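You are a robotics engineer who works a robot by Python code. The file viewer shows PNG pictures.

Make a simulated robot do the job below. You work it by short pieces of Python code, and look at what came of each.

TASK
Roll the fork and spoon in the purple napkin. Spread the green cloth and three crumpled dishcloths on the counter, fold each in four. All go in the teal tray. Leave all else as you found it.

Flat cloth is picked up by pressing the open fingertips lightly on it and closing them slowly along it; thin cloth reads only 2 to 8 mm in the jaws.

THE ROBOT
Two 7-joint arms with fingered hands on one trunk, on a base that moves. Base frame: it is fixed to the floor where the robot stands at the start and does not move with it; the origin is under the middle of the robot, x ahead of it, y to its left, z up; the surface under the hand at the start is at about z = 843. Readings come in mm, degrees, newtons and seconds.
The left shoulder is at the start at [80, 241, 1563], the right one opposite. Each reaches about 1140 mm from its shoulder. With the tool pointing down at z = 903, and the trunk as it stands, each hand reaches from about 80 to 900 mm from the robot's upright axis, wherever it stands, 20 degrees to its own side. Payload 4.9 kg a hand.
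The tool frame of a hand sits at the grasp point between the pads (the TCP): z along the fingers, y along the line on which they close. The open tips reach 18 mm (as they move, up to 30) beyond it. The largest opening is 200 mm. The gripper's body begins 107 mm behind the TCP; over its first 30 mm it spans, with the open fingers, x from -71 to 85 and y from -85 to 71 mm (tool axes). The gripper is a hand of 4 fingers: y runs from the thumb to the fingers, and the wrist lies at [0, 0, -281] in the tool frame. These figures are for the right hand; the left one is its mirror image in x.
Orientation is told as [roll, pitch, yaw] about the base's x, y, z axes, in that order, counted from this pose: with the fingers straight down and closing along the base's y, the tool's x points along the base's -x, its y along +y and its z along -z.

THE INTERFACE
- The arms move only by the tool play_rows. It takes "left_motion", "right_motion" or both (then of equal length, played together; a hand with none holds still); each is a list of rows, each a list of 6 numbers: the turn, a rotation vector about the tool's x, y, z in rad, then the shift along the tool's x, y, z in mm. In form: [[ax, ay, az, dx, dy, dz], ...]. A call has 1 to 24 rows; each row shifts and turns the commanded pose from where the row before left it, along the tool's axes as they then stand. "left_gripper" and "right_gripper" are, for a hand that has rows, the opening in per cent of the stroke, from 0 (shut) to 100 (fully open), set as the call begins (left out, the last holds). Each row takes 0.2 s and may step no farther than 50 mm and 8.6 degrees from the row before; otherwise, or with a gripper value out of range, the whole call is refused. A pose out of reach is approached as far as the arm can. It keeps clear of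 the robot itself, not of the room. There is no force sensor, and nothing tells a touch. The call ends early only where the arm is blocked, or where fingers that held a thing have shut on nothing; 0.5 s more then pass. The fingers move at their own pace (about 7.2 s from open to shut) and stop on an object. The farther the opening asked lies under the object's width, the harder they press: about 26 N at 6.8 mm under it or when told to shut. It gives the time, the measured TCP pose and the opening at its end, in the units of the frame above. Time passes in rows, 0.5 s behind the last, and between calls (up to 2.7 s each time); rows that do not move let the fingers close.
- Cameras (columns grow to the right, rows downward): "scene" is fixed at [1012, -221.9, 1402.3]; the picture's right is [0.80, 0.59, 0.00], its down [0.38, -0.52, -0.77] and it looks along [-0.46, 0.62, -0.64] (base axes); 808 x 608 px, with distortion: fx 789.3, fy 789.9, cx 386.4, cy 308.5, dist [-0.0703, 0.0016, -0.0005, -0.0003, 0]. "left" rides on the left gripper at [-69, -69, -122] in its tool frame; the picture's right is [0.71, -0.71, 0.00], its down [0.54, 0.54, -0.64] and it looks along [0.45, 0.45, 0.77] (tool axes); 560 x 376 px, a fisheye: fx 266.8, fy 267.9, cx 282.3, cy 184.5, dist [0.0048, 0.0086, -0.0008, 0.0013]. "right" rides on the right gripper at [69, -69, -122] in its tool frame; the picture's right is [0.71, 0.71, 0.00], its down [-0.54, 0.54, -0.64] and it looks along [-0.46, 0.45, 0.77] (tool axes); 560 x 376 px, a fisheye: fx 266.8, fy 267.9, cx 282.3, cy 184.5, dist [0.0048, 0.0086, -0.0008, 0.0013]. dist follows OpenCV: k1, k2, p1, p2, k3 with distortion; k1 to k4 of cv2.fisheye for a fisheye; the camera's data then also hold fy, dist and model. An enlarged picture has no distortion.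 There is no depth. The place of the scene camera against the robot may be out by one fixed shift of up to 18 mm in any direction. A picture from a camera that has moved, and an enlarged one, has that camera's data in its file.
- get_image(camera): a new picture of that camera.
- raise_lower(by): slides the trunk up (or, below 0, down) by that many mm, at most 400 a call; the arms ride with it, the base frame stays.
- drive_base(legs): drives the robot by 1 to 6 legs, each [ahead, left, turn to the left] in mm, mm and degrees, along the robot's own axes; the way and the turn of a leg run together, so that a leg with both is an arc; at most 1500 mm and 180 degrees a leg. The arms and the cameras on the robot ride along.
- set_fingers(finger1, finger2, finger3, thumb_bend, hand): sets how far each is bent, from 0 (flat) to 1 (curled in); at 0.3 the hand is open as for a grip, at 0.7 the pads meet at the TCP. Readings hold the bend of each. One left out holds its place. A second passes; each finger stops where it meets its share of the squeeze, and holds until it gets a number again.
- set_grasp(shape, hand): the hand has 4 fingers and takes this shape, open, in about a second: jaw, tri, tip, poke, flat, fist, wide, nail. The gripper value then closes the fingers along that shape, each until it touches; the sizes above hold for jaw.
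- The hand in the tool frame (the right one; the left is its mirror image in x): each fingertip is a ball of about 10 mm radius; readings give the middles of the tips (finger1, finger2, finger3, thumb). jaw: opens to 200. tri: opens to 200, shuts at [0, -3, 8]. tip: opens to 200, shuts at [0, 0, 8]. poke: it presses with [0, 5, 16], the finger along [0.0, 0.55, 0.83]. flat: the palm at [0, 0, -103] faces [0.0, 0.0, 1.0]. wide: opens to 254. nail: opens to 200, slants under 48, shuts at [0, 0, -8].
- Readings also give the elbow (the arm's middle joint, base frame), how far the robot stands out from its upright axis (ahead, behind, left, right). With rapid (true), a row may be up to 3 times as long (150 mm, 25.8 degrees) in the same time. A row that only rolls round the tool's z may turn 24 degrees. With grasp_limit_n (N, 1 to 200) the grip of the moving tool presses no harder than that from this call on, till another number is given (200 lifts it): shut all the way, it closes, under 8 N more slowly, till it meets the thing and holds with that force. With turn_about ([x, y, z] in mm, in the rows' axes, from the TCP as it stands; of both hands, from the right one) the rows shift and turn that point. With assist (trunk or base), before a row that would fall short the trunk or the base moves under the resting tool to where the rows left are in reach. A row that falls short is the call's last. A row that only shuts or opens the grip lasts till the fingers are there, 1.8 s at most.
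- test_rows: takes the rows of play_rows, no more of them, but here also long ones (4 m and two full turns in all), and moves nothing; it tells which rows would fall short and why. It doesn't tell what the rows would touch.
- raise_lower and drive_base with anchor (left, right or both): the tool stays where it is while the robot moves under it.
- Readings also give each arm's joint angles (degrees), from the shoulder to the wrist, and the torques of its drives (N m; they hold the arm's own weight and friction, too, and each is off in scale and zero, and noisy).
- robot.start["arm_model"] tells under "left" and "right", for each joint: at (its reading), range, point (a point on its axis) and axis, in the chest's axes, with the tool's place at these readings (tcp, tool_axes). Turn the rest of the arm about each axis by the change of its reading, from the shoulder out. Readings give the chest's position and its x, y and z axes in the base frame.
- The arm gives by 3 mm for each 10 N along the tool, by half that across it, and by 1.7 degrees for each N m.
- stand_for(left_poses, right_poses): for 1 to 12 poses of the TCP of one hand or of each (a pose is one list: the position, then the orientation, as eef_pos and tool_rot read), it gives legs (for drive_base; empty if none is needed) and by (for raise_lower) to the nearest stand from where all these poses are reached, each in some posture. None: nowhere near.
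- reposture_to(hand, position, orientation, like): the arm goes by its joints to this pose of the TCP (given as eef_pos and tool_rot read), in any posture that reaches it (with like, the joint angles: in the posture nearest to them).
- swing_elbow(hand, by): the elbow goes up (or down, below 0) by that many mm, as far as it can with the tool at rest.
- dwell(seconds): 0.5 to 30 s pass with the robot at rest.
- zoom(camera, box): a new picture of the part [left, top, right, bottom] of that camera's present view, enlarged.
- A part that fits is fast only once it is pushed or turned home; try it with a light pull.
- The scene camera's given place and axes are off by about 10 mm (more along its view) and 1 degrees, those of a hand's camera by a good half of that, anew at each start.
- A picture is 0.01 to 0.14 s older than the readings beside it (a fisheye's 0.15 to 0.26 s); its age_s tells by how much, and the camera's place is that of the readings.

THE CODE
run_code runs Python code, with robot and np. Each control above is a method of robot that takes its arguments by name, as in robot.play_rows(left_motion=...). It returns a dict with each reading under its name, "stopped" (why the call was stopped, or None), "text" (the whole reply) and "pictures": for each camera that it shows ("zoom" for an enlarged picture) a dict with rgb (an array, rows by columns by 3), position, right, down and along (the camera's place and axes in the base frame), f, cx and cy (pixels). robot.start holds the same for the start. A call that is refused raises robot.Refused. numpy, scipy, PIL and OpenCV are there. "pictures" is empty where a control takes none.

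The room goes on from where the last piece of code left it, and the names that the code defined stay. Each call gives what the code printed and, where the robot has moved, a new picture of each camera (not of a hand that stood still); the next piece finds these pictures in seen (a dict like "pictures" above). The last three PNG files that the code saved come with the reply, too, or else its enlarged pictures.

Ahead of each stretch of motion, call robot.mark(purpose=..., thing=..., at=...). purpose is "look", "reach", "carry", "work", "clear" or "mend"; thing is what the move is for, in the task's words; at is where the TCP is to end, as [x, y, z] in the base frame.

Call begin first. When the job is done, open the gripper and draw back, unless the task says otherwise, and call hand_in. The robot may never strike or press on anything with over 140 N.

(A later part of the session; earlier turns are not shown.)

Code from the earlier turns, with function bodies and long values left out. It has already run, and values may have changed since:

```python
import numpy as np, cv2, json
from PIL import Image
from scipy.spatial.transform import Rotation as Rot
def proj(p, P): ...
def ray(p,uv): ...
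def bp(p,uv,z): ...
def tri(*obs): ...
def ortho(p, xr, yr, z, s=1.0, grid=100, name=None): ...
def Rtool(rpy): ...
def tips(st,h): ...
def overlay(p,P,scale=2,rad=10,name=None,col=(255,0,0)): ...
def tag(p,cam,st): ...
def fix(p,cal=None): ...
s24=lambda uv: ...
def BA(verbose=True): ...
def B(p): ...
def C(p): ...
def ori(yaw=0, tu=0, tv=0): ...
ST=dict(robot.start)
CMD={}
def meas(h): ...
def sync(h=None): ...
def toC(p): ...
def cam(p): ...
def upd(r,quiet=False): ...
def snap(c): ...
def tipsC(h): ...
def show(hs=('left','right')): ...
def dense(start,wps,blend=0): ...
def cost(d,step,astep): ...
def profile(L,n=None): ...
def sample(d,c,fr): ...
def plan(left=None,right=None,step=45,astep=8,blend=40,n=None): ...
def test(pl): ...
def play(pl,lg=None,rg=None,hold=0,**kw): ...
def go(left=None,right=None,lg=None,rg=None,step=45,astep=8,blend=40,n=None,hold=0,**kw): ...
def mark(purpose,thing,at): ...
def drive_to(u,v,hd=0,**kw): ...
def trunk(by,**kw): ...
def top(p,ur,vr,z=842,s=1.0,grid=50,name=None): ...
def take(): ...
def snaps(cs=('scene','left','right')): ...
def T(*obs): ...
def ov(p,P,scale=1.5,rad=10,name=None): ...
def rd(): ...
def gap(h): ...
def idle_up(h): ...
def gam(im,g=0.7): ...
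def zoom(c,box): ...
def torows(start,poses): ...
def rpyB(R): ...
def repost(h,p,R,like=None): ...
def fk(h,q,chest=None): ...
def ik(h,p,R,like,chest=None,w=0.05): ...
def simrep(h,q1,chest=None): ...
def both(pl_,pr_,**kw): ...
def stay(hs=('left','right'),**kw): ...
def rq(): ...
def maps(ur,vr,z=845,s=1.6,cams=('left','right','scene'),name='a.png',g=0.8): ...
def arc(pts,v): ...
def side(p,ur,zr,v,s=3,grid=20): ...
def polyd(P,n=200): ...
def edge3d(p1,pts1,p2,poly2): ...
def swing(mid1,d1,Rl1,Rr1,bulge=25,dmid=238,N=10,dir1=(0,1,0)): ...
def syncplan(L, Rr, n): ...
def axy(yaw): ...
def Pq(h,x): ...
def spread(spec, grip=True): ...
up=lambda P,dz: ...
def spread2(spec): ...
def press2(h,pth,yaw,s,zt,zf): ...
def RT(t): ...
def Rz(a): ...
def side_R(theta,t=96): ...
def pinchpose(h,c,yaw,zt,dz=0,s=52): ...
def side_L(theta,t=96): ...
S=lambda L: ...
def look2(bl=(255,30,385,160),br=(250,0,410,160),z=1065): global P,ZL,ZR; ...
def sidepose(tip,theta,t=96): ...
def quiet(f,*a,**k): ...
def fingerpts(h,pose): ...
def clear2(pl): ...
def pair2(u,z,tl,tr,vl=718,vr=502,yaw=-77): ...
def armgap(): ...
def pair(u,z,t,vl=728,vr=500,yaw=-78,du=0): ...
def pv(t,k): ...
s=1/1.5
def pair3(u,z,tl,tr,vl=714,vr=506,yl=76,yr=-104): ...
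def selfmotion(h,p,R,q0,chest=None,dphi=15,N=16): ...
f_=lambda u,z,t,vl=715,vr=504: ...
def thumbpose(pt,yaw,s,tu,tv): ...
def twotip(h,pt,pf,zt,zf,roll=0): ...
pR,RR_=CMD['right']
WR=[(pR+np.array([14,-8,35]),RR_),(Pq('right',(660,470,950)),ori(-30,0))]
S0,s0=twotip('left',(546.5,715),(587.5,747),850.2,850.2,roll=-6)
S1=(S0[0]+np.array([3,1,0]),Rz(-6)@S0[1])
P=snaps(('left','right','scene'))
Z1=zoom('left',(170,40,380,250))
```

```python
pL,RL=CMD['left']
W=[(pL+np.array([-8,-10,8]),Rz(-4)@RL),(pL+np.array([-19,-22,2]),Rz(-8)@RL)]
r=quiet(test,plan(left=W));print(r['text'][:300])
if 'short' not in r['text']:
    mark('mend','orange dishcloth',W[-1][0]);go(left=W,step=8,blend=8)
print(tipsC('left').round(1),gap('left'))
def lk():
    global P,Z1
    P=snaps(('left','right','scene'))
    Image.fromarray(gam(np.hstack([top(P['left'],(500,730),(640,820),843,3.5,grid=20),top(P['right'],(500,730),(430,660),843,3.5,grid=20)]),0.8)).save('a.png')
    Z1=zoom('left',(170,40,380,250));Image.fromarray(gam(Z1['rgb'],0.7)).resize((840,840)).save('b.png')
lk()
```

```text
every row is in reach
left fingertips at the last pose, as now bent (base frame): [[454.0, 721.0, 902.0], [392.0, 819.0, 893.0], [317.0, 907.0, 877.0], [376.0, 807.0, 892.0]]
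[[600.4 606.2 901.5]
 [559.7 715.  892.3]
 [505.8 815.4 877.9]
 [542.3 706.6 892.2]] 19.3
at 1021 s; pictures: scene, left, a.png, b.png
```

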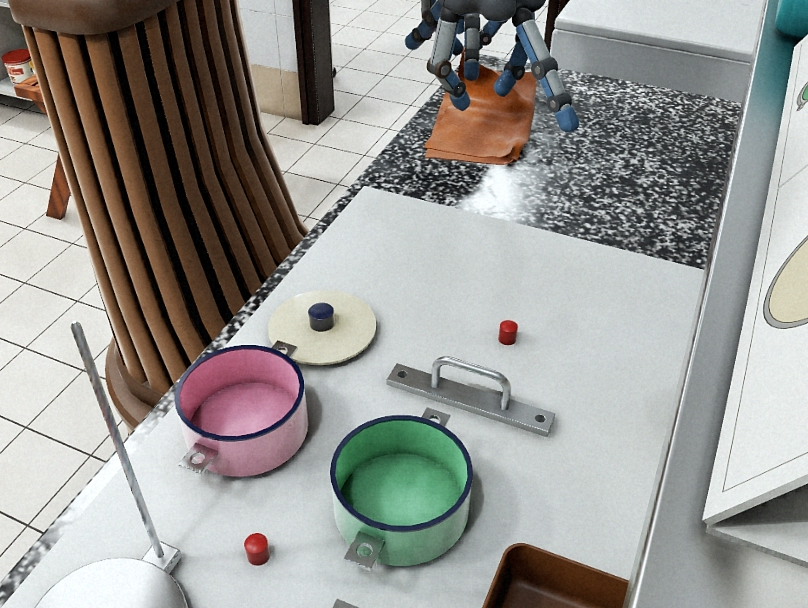

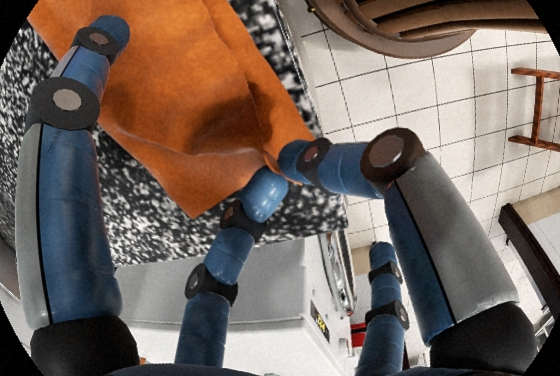

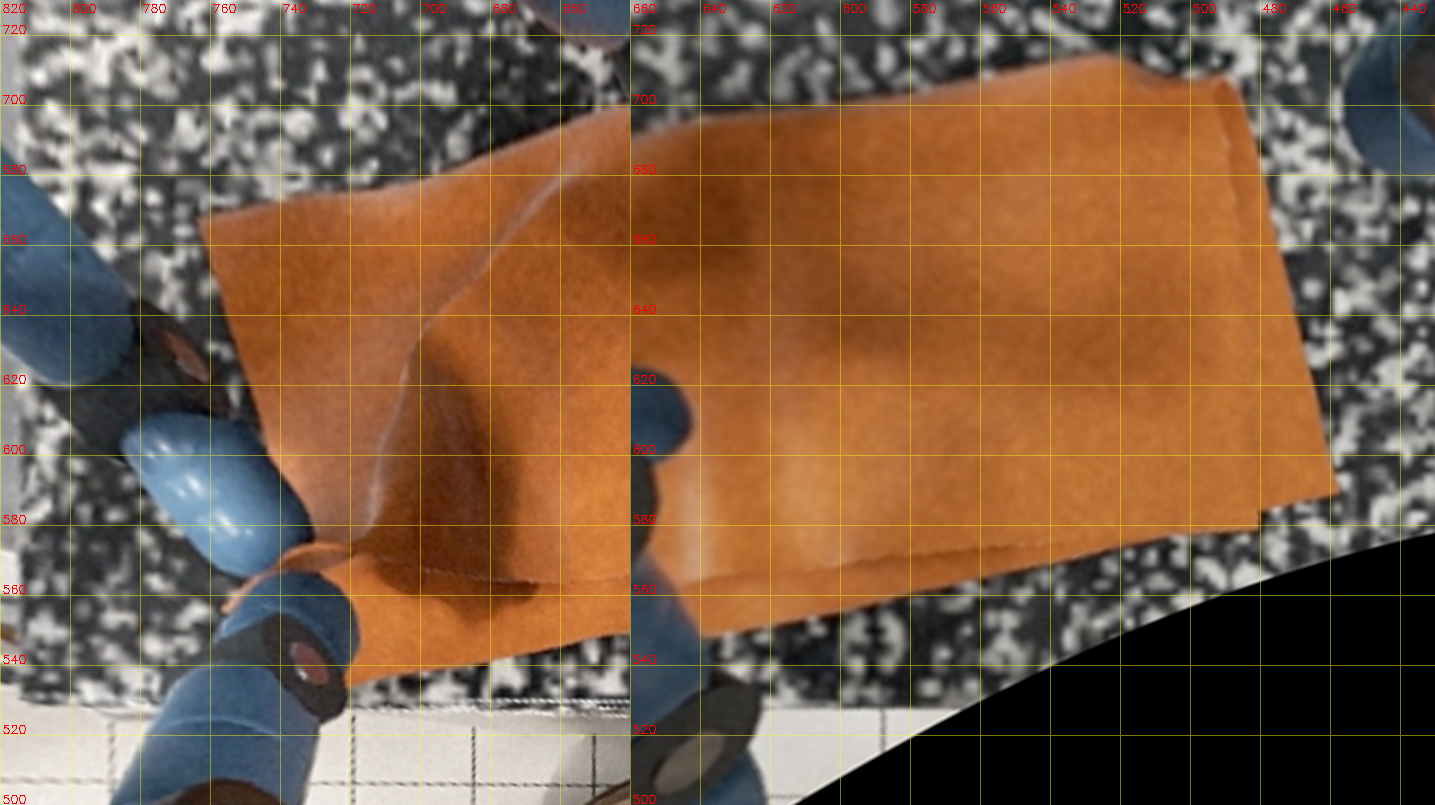

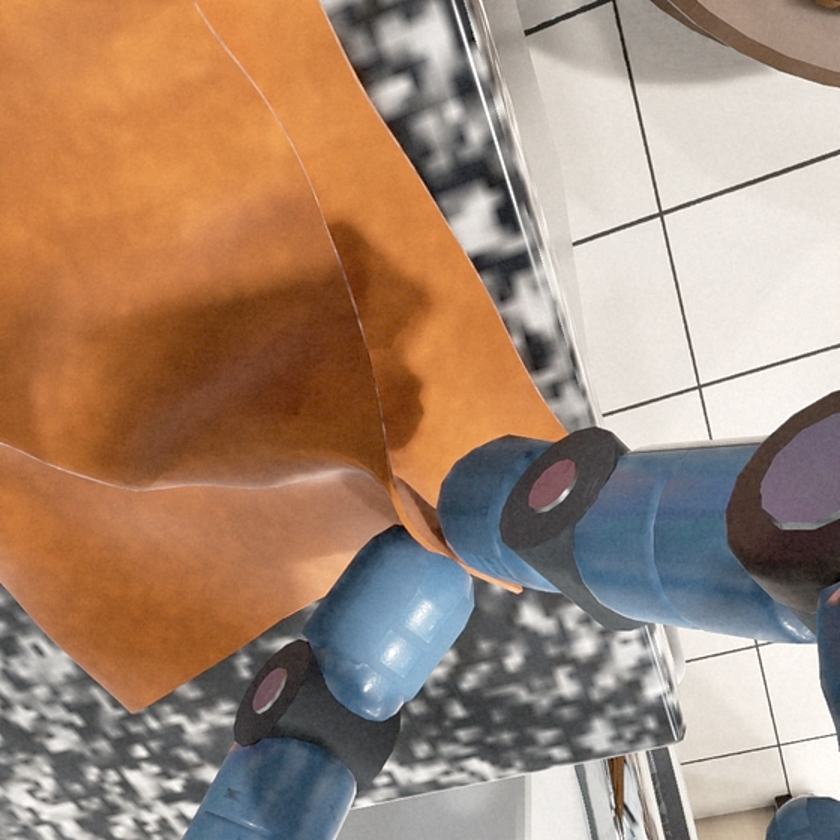

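```python
pL,RL=CMD['left']
R2=Rot.from_rotvec(RL[:,1]*np.radians(-3)).as_matrix()@RL
W=[(pL+np.array([-3,-2,-14]),RL),(pL+np.array([-3,0,-30]),R2)]
r=quiet(test,plan(left=W));print(r['text'][:300])
if 'short' not in r['text']:
    mark('mend','orange dishcloth',W[-1][0]);go(left=W,step=8,blend=8)
print(tipsC('left').round(1),gap('left'))
lk()
```

```text
every row is in reach
left fingertips at the last pose, as now bent (base frame): [[451.0, 721.0, 878.0], [389.0, 818.0, 863.0], [315.0, 905.0, 842.0], [374.0, 807.0, 862.0]]
[[596.1 606.3 877.5]
 [556.6 714.8 862.4]
 [503.9 814.9 842. ]
 [539.1 706.6 862.2]] 19.3
at 1022 s; pictures: scene, left, a.png, b.png
```

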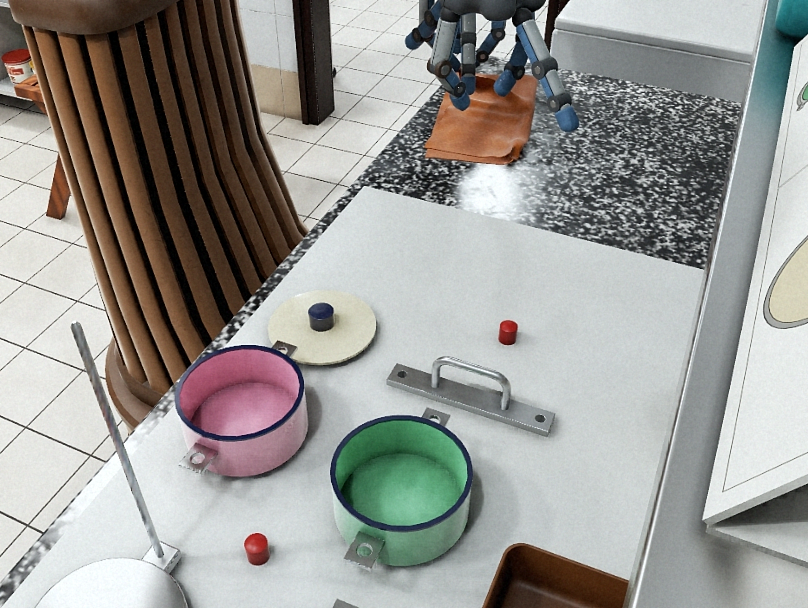

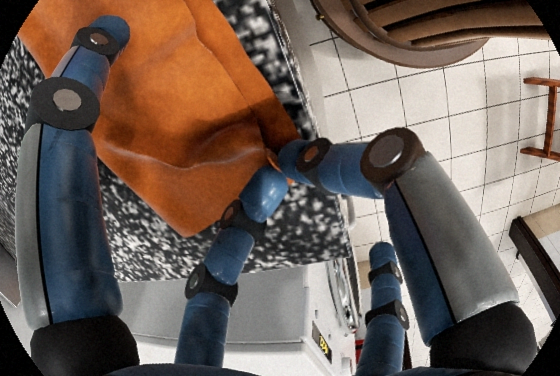

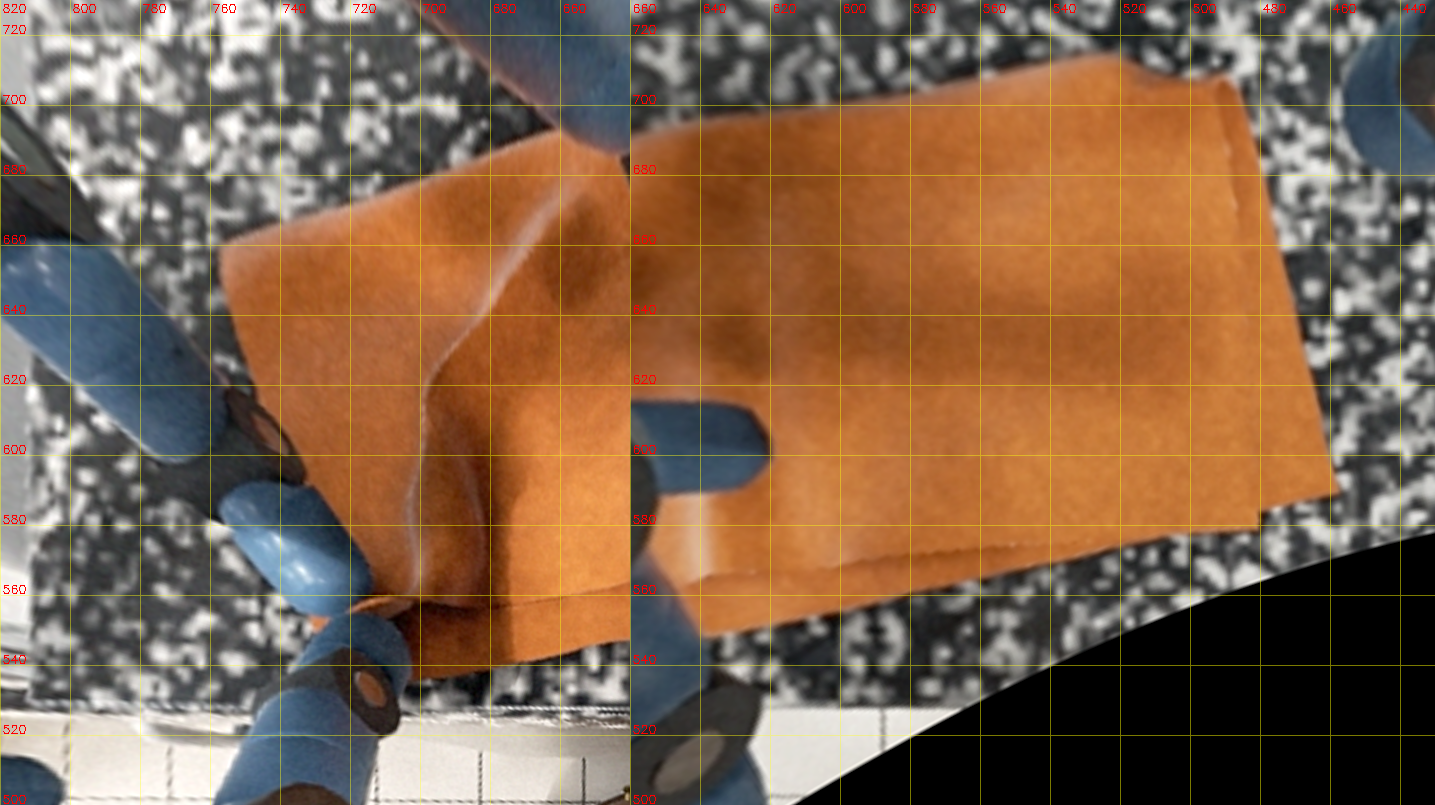

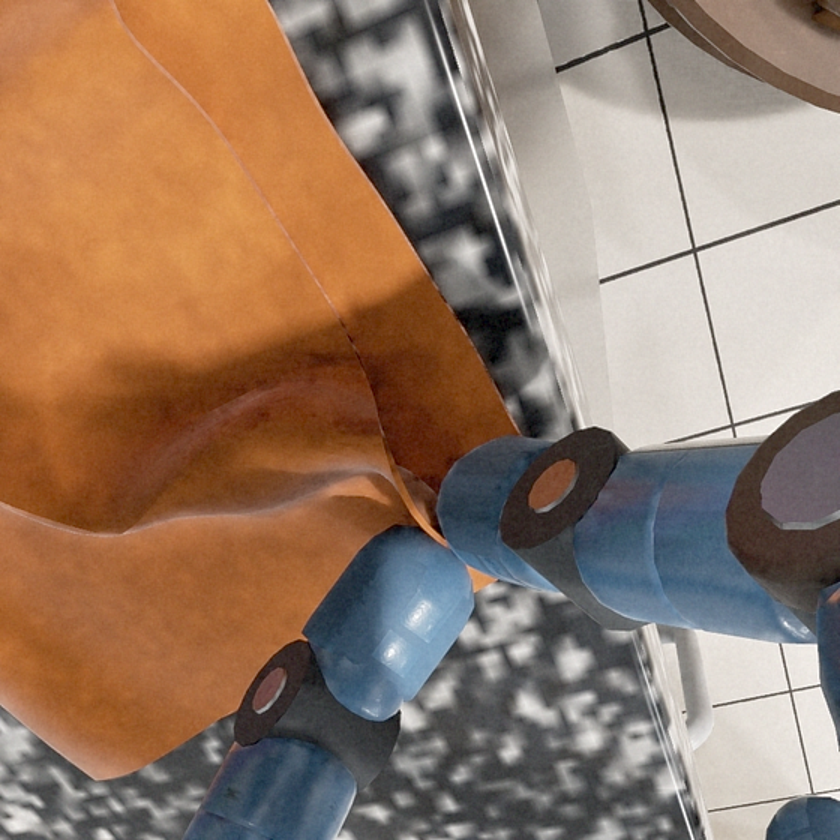

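```python
pL,RL=CMD['left']
R2=Rot.from_rotvec(RL[:,1]*np.radians(5)).as_matrix()@RL
mark('mend','orange dishcloth',pL+np.array([-3,9,1]))
go(left=[(pL+np.array([-3,9,1]),R2)],n=3)
pL,RL=CMD['left']
mark('clear','orange dishcloth',(700,880,1000))
go(left=[(pL+np.array([-9,-1,1]),RL)],lg=9,n=4)
print(gap('left'))
W=[(pL+np.array([-5,5,45]),RL),(Pq('left',(620,800,950)),ori(-60,0))]
go(left=W,blend=25)
show();lk()
```

```text
37.4
left tcp [621.6 801.4 951.4] err [-0.4  0.7  1. ] 0.1 w 18.0 tip q [-67.8, 53.3, 131.7, 107.6, -39.1, -70.7, -33.8] elbow [ 426.  473. 1399.]
right tcp [658.6 470.2 950.2] err [-0.9 -0.6 -0.1] 0.4 w 46.5 tip q [5.2, -4.9, -26.8, 99.1, -2.1, -94.3, -38.0] elbow [ 270.  314. 1239.]
t 1025.8 base [188. 535.] 0.6 chest z 1687.8
at 1026 s; pictures: scene, left, a.png, b.png
```

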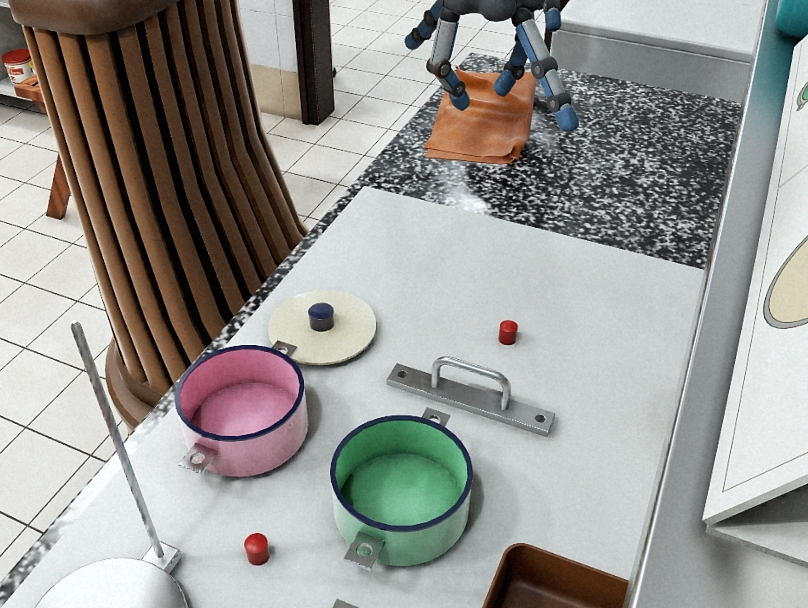

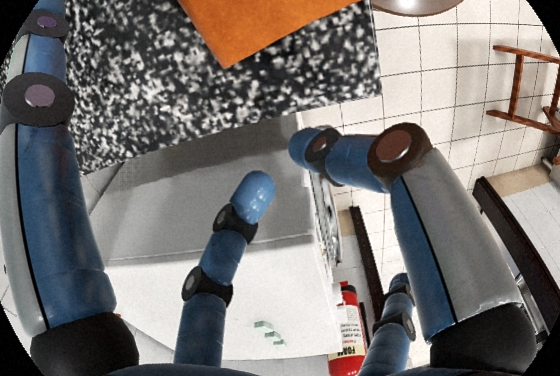

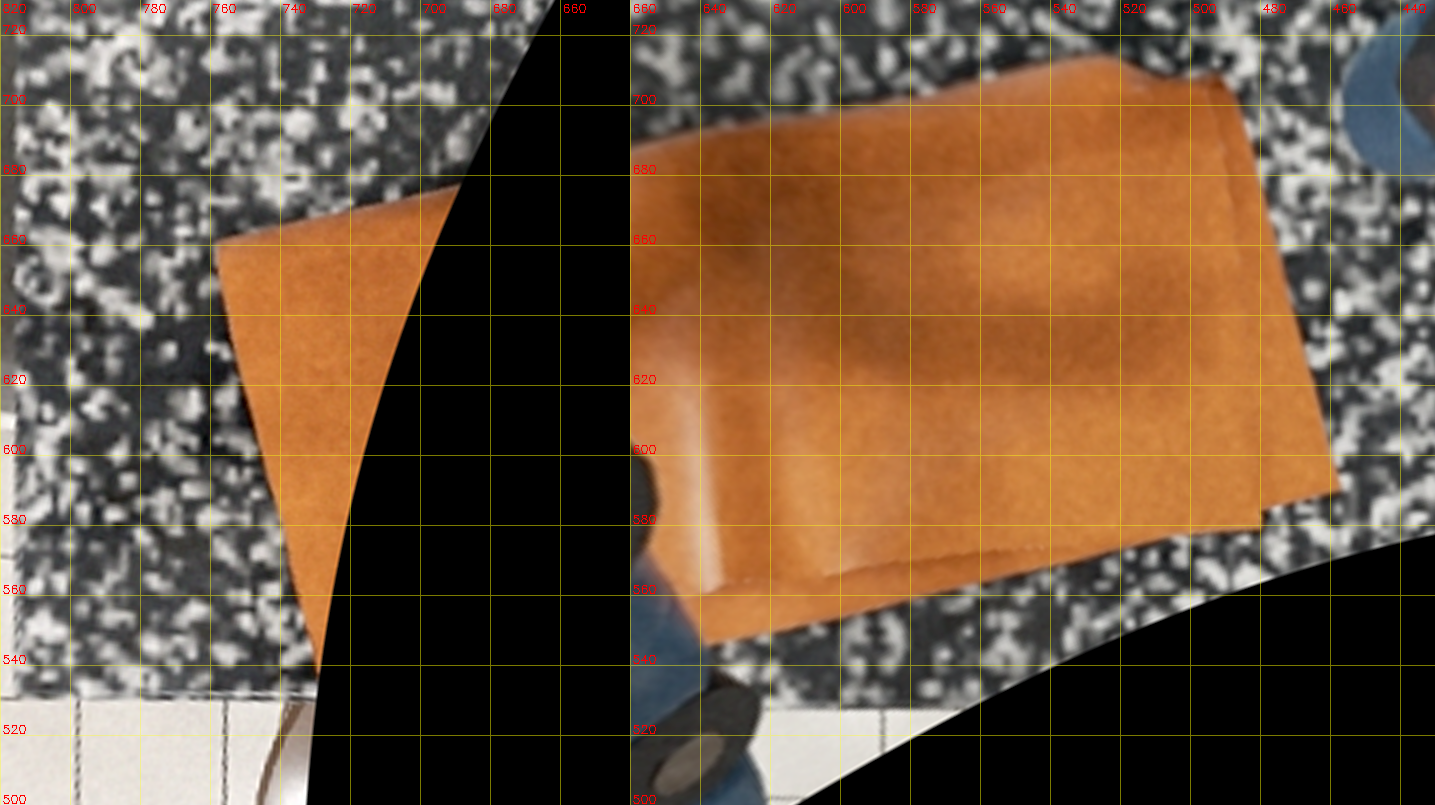

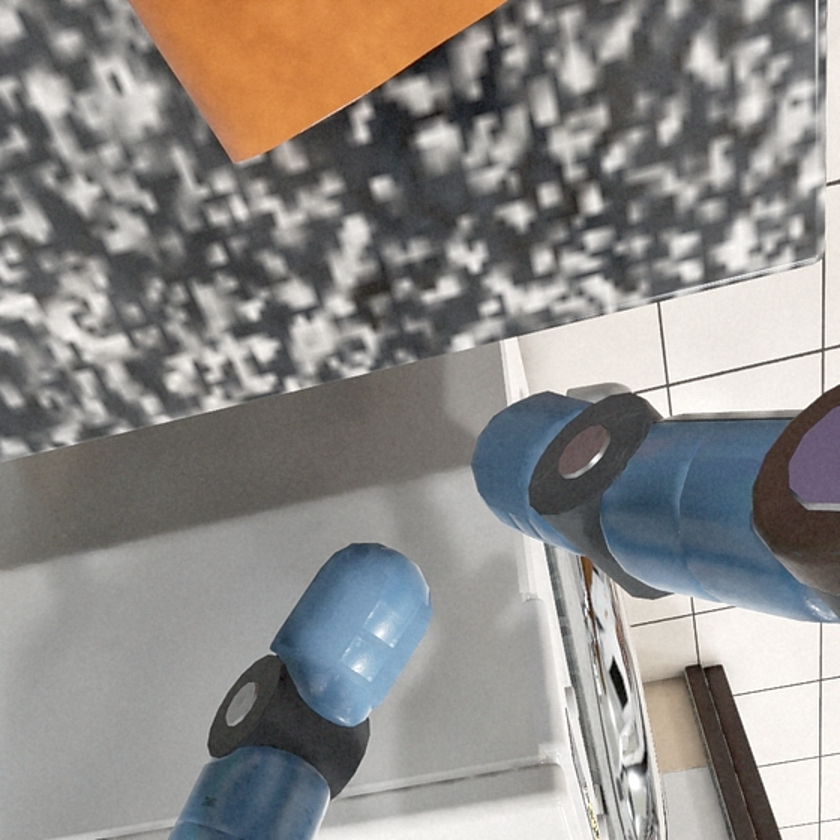

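```python
WL=[(Pq('left',(790,850,1000)),ori(-50,0))]
WR=[(Pq('right',(625,590,935)),ori(10,0))]
pl=plan(left=WL,right=WR,step=35)
r=quiet(test,pl);print(r['text'][:200],clear2(pl))
if 'short' not in r['text']:
    mark('reach','orange dishcloth',WR[0][0]);play(pl);show()
    selfmotion('left',*CMD['left'],ST['left_joint angles'],dphi=15,N=6)
    P=snaps(('left','right','scene'))
    Image.fromarray(gam(np.hstack([top(P['right'],(500,730),(430,790),844,2.6,grid=20),top(P['scene'],(500,730),(430,790),844,2.6,grid=20)]),0.8)).save('a.png')
```

```text
every row is in reach
left fingertips at the last pose, as now bent (base frame): [[705.0, 913.0, 1014.0], [601.0, 1017.0, 993.0], [474.0, 1090.0, 1014.0], [577.0, 987.0, 993.0]]
right fingertips at t [180. 165. 151. 152. 167. 191. 193.]
left tcp [ 791.9  851.2 1000.8] err [-0.1  0.5  0.4] 0.3 w 18.0 tip q [-45.9, 56.1, 110.9, 90.4, -54.2, -73.1, -17.1] elbow [ 548.  545. 1427.]
right tcp [623.2 591.  935.7] err [-1.3  0.2  0.4] 0.1 w 46.5 tip q [-4.7, 0.3, -35.2, 92.2, 0.2, -92.3, -59.6] elbow [ 304.  323. 1242.]
t 1027.8 base [188. 535.] 0.6 chest z 1688.4
0 [-45.  56. 111.  89. -54. -73. -16.] [ 549.  547. 1426.] 0.0
15 [-49.  46. 102.  89. -46. -81.  -9.] [ 506.  565. 1373.] 0.0
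30 [-51.  36.  92.  89. -36. -88.  -1.] [ 465.  600. 1327.] 0.0
45 [-50.  26.  80.  89. -26. -94.   9.] [ 429.  650. 1290.] 0.0
60 [-40.  16.  60.  89. -14. -98.  19.] [ 402.  711. 1266.] 0.0
75 [ -4.  10.  14.  89.  -2. -99.  30.] [ 384.  779. 1255.] 0.0

0 [-45.  56. 111.  89. -54. -73. -16.] [ 549.  547. 1426.] 0.0
-15 [-41.  65. 119.  89. -62. -63. -23.] [ 593.  548. 1483.] 0.0
-30 [-35.  74. 128.  89. -70. -53. -28.] [ 633.  566. 1538.] 0.0
-45 [-27.  81. 138.  89. -77. -43. -32.] [ 668.  602. 1589.] 0.0
-60 [-19.  87. 148.  89. -86. -32. -34.] [ 694.  653. 1632.] 0.0
-75 [-10.  92. 159.  89. -96. -21. -34.] [ 710.  714. 1664.] 0.0
at 1028 s; pictures: scene, right, left, a.png
```

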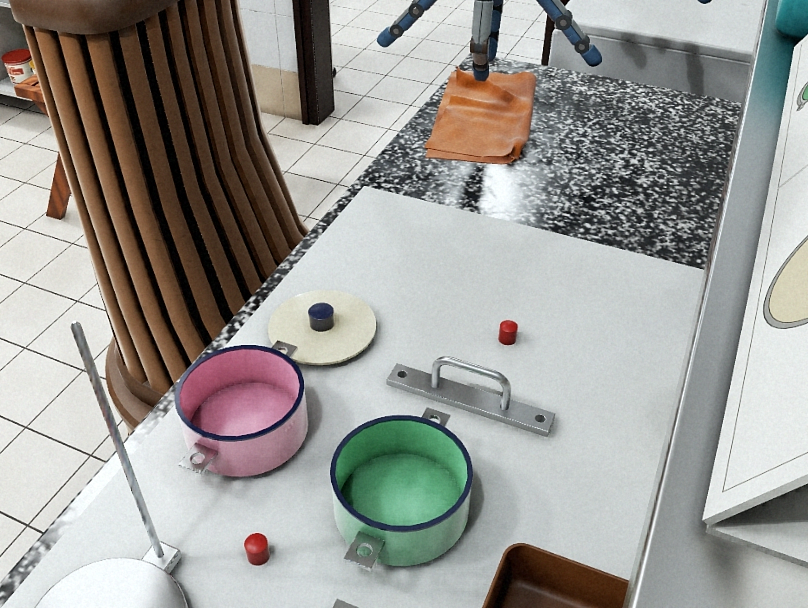

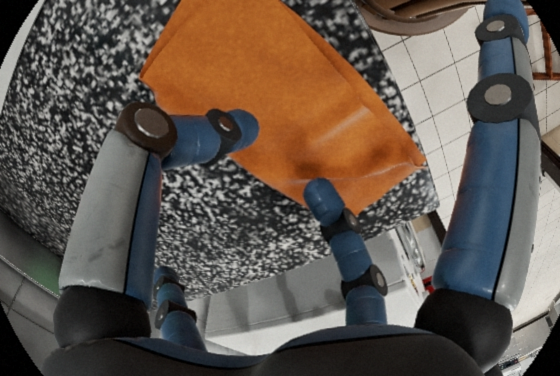

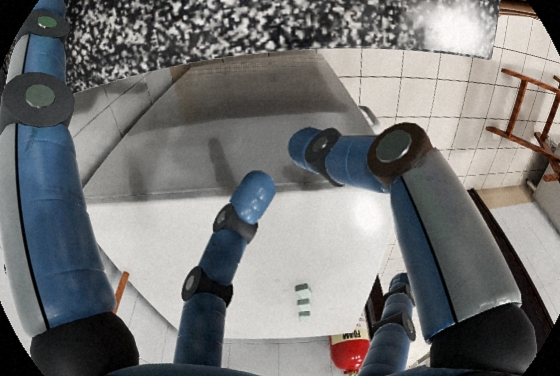

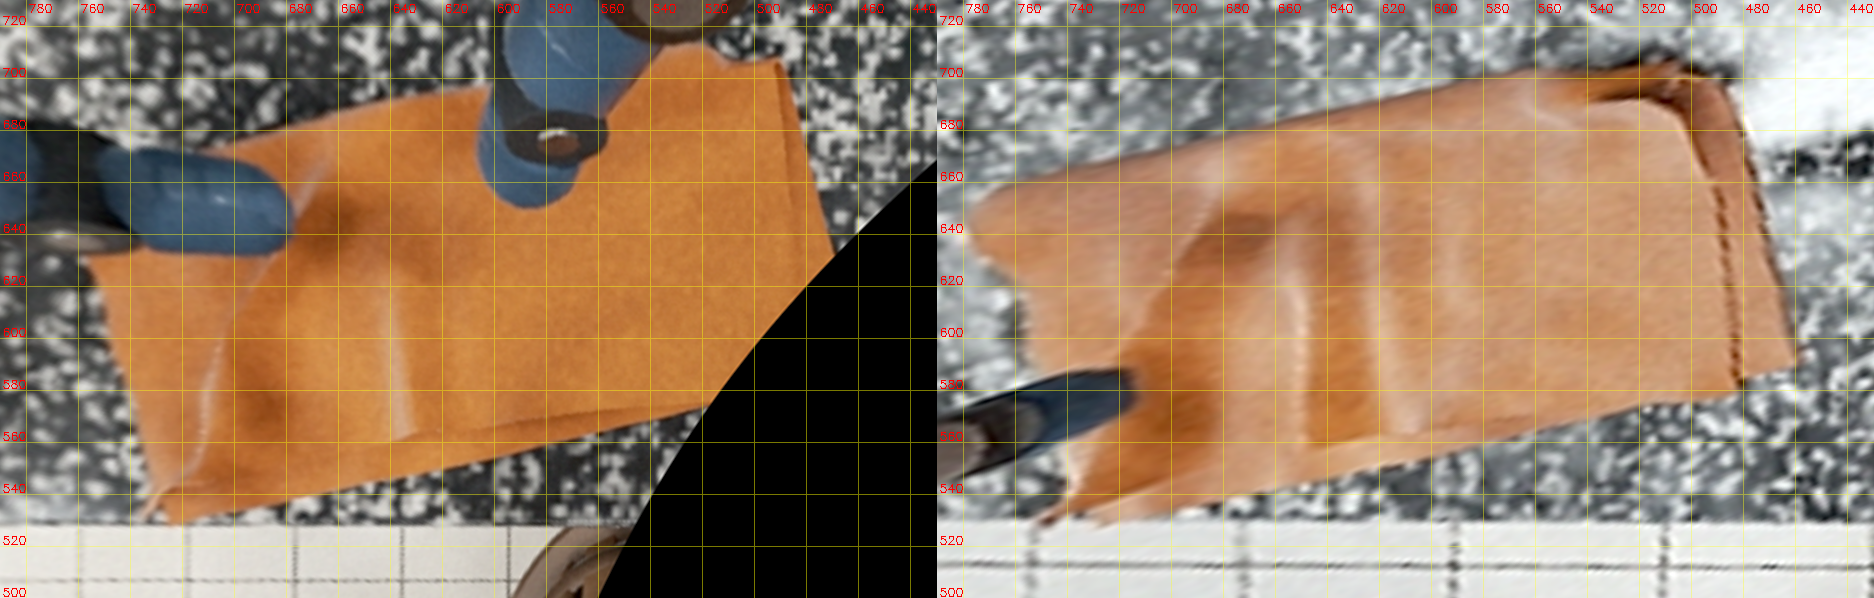

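```python
mark('clear','left arm',CMD['left'][0])
r=upd(robot.swing_elbow(hand='left',by=-170));sync('left');show()
PR=pinchpose('right',(627,610),13,849.2,s=66)
pl=plan(right=[up(PR,25),PR],step=20,blend=12)
r=quiet(test,pl);print(r['text'][:100])
if 'short' not in r['text']:
    mark('reach','orange dishcloth',PR[0]);play(pl)
    print(tipsC('right').round(1))
    mark('work','orange dishcloth',PR[0]);stay(('right',),rg=0,grasp_limit_n=13)
    print(gap('right'));print(tipsC('right').round(1))
    P=snaps(('left','right','scene'))
    Image.fromarray(gam(np.hstack([top(P['right'],(500,730),(430,790),844,2.6,grid=20),top(P['scene'],(500,730),(430,790),844,2.6,grid=20)]),0.8)).save('a.png')
    Z1=zoom('right',(180,50,390,260));Image.fromarray(gam(Z1['rgb'],0.7)).resize((840,840)).save('b.png')
```

```text
left tcp [ 792.5  852.2 1000.6] err [0. 0. 0.] 0.0 w 18.0 tip q [-37.9, 14.5, 55.8, 90.5, -12.1, -98.3, 20.6] elbow [ 395.  723. 1262.]
right tcp [623.9 591.4 935. ] err [-0.6  0.6 -0.3] 0.2 w 46.5 tip q [-4.7, 0.4, -35.2, 92.0, 0.3, -92.2, -59.6] elbow [ 304.  323. 1242.]
t 1030.6 base [188. 535.] 0.6 chest z 1688.5
every row is in reach
right fingertips at the last pose, as now bent (base frame): [[349.0, 670.0, 8
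[[485.7 579.5 870.2]
 [618.8 643.2 852.6]
 [768.9 644.9 872. ]
 [633.5 580.8 851.5]]
20.7
[[498.8 581.9 859. ]
 [623.2 623.8 852.1]
 [756.6 641.3 859.8]
 [628.8 603.8 852.4]]
at 1034 s; pictures: scene, right, a.png, b.png
```

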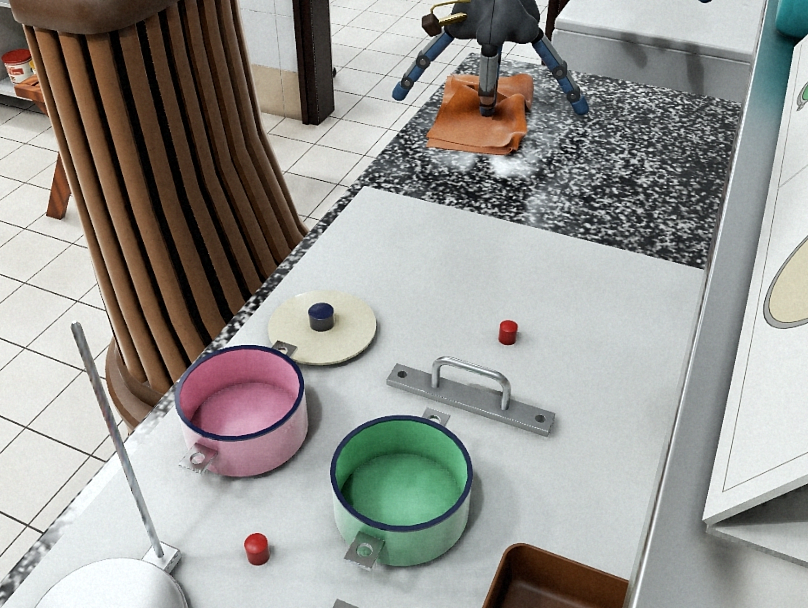

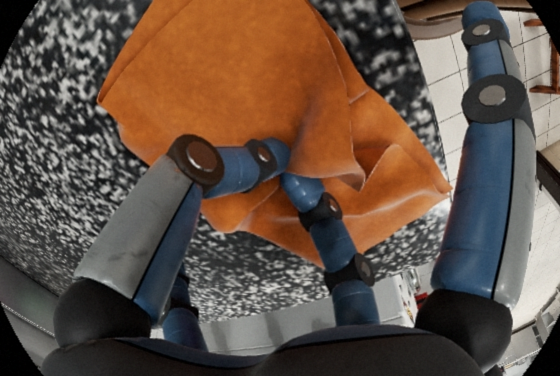

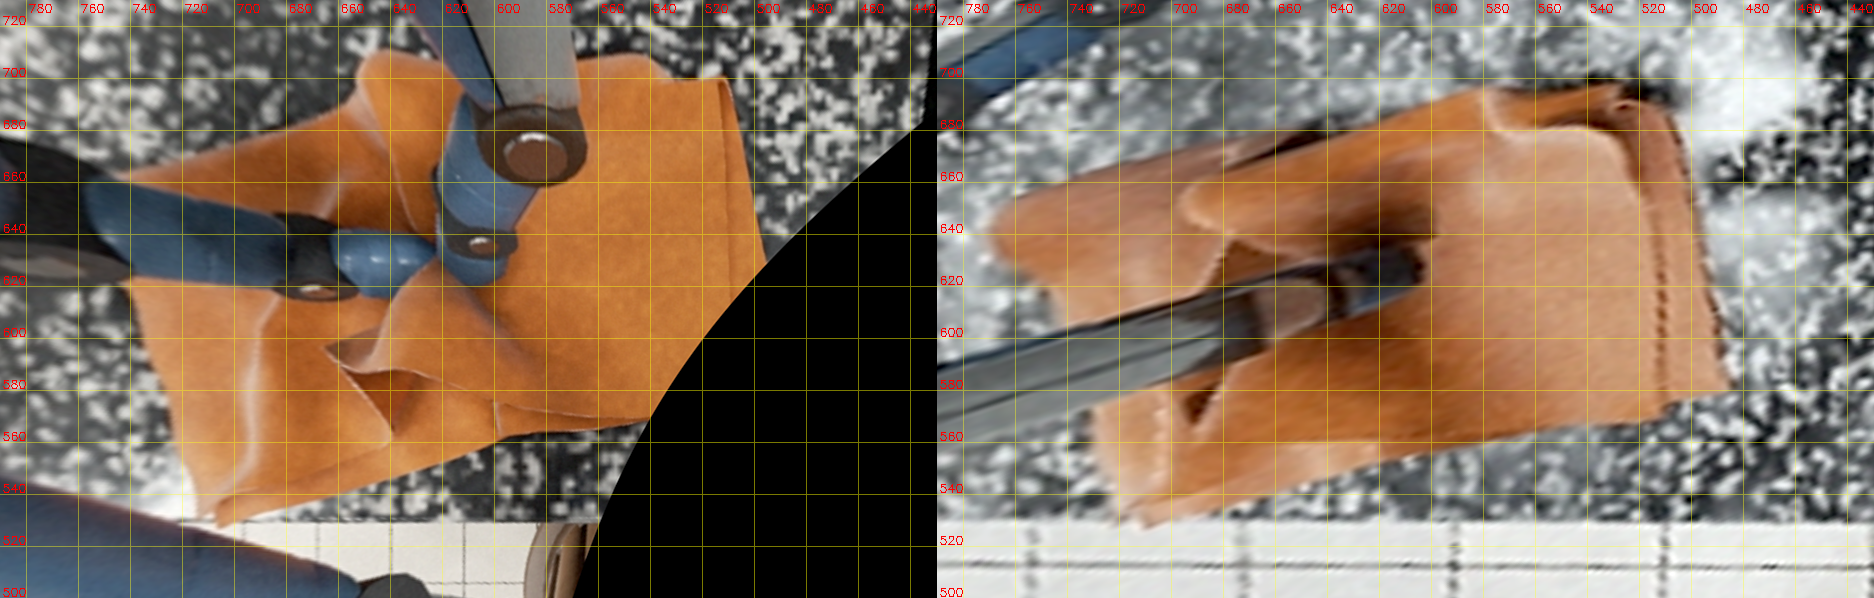

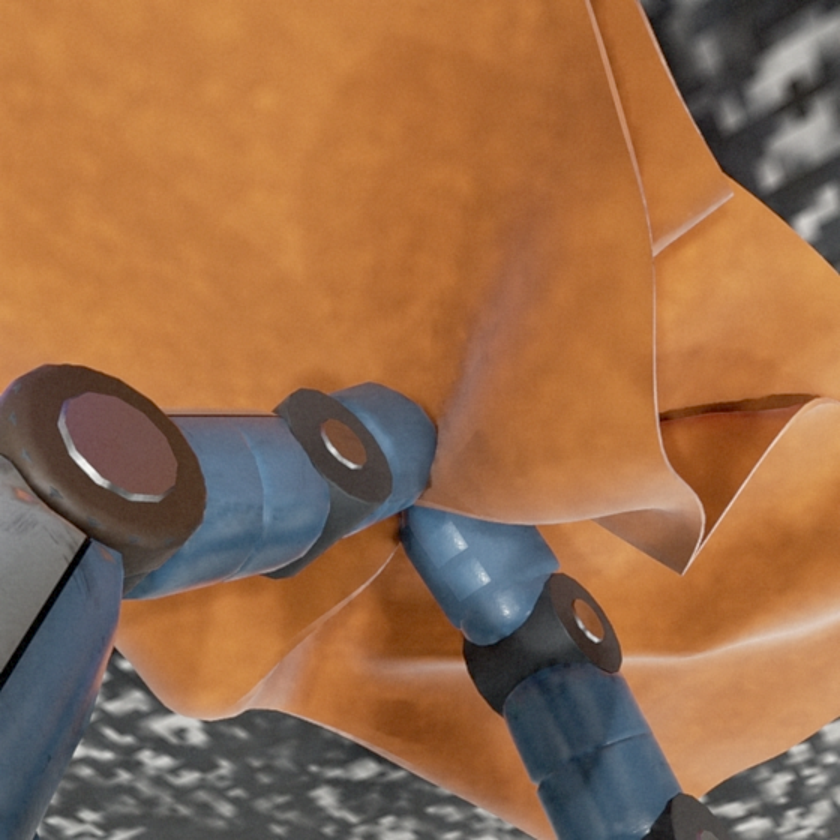

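```python
mark('work','orange dishcloth',PR[0]+np.array([0,0,135]))
go(right=[up(PR,45)],n=4)
print(gap('right'))
P=snaps(('left','right','scene'))
Z3=zoom('scene',(390,30,590,180));Image.fromarray(gam(Z3['rgb'],0.7)).save('a.png')
Z1=zoom('right',(180,10,430,260));Image.fromarray(gam(Z1['rgb'],0.7)).resize((840,840)).save('b.png')
```

```text
20.7
at 1036 s; pictures: scene, right, a.png, b.png
```

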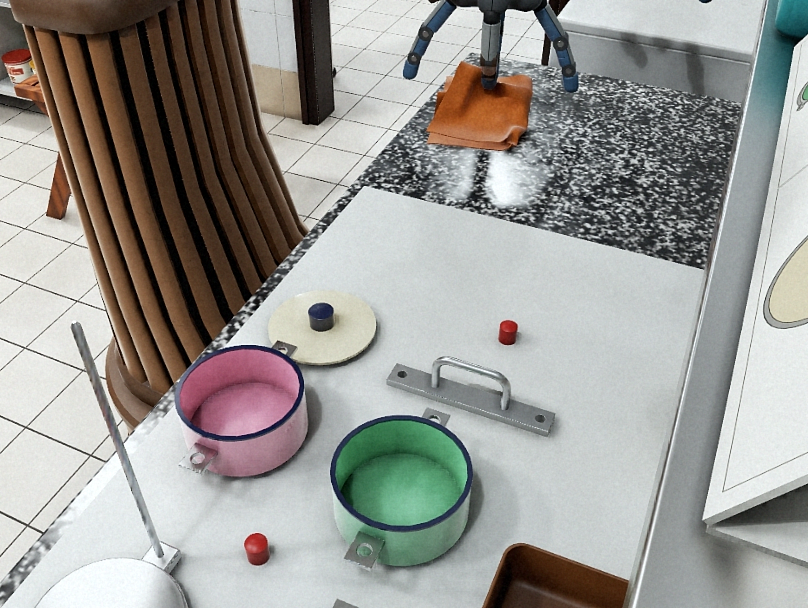

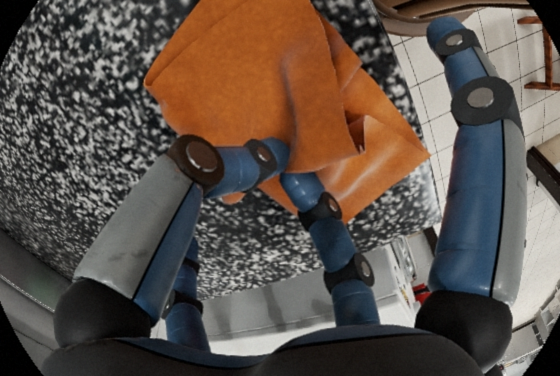

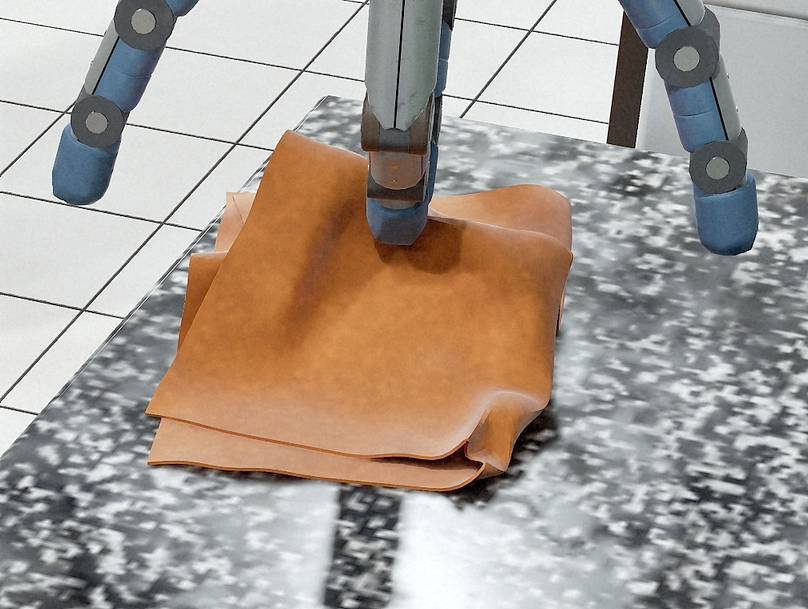

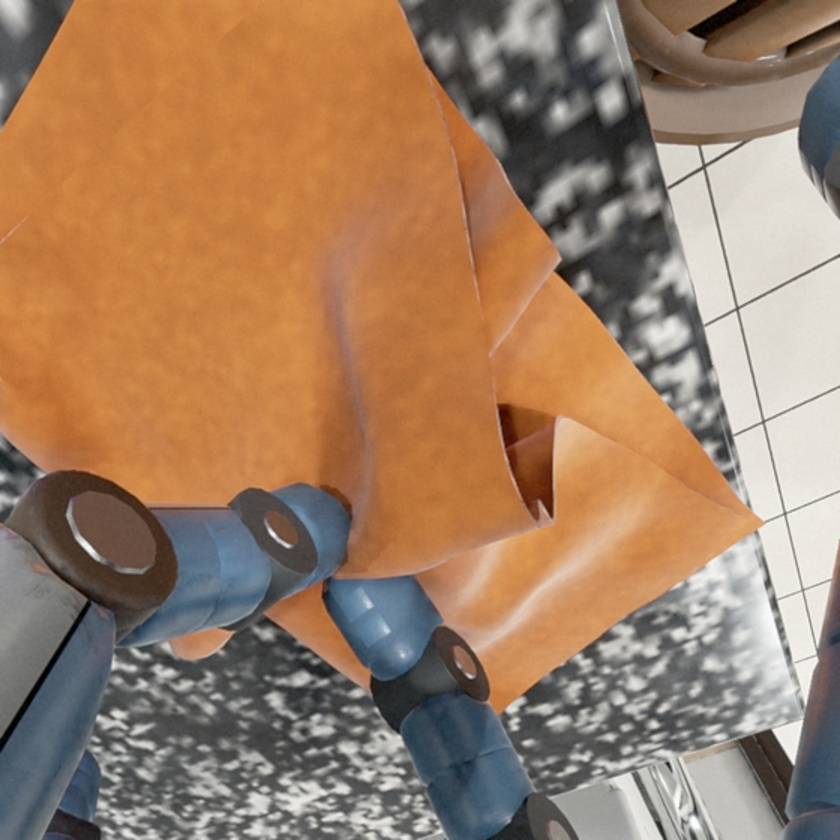

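```python
Xc,r=T((Z1,(560*s,262*s)),(Z3,(190,254)));print(Xc.round(1),r)
for z in (Xc[2],Xc[2]+5): print(bp(cam(Z1),(490*s,355*s),z))
print(T((Z1,(763*s,522*s)),(Z3,(227,192))))
print(bp(cam(Z3),(148,462),842),bp(cam(Z3),(146,413),846))
Image.fromarray(gam(np.hstack([top(P['right'],(500,730),(430,790),844,2.6,grid=20),top(P['scene'],(500,730),(430,790),844,2.6,grid=20)]),0.8)).save('a.png')
```

```text
[557.4 587.5 876.3] [0.8 0.8]
[577.2 597.4 876.3]
[577.1 595.2 881.3]
(array([527.3, 705.6, 844.7]), array([0.7, 0.7]))
[577.2 497.2 842. ] [566.1 522.7 846. ]
at 1036 s; pictures: a.png
```

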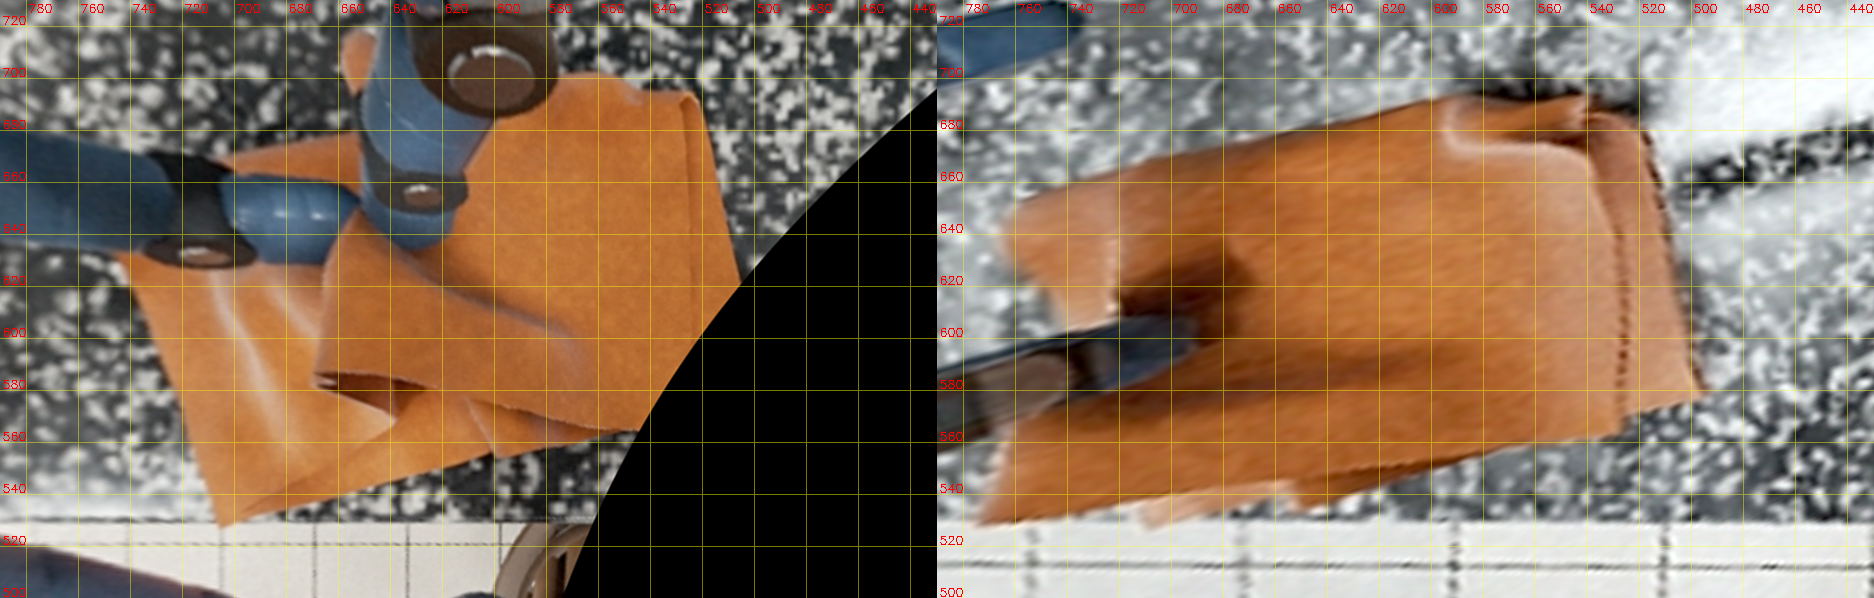

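```python
mark('mend','orange dishcloth',up(PR,28)[0])
go(right=[up(PR,36)],n=2)
go(right=[up(PR,30)],rg=17,n=6)
print(gap('right'),tipsC('right').round(1))
P=snaps(('left','right','scene'))
Z3=zoom('scene',(390,30,590,180));Image.fromarray(gam(Z3['rgb'],0.7)).save('a.png')
Z1=zoom('right',(180,10,430,260));Image.fromarray(gam(Z1['rgb'],0.7)).resize((840,840)).save('b.png')
```

```text
52.9 [[483.9 577.8 900. ]
 [619.  636.5 879.2]
 [766.6 642.1 897.4]
 [632.3 585.3 879.1]]
at 1040 s; pictures: scene, right, a.png, b.png
```

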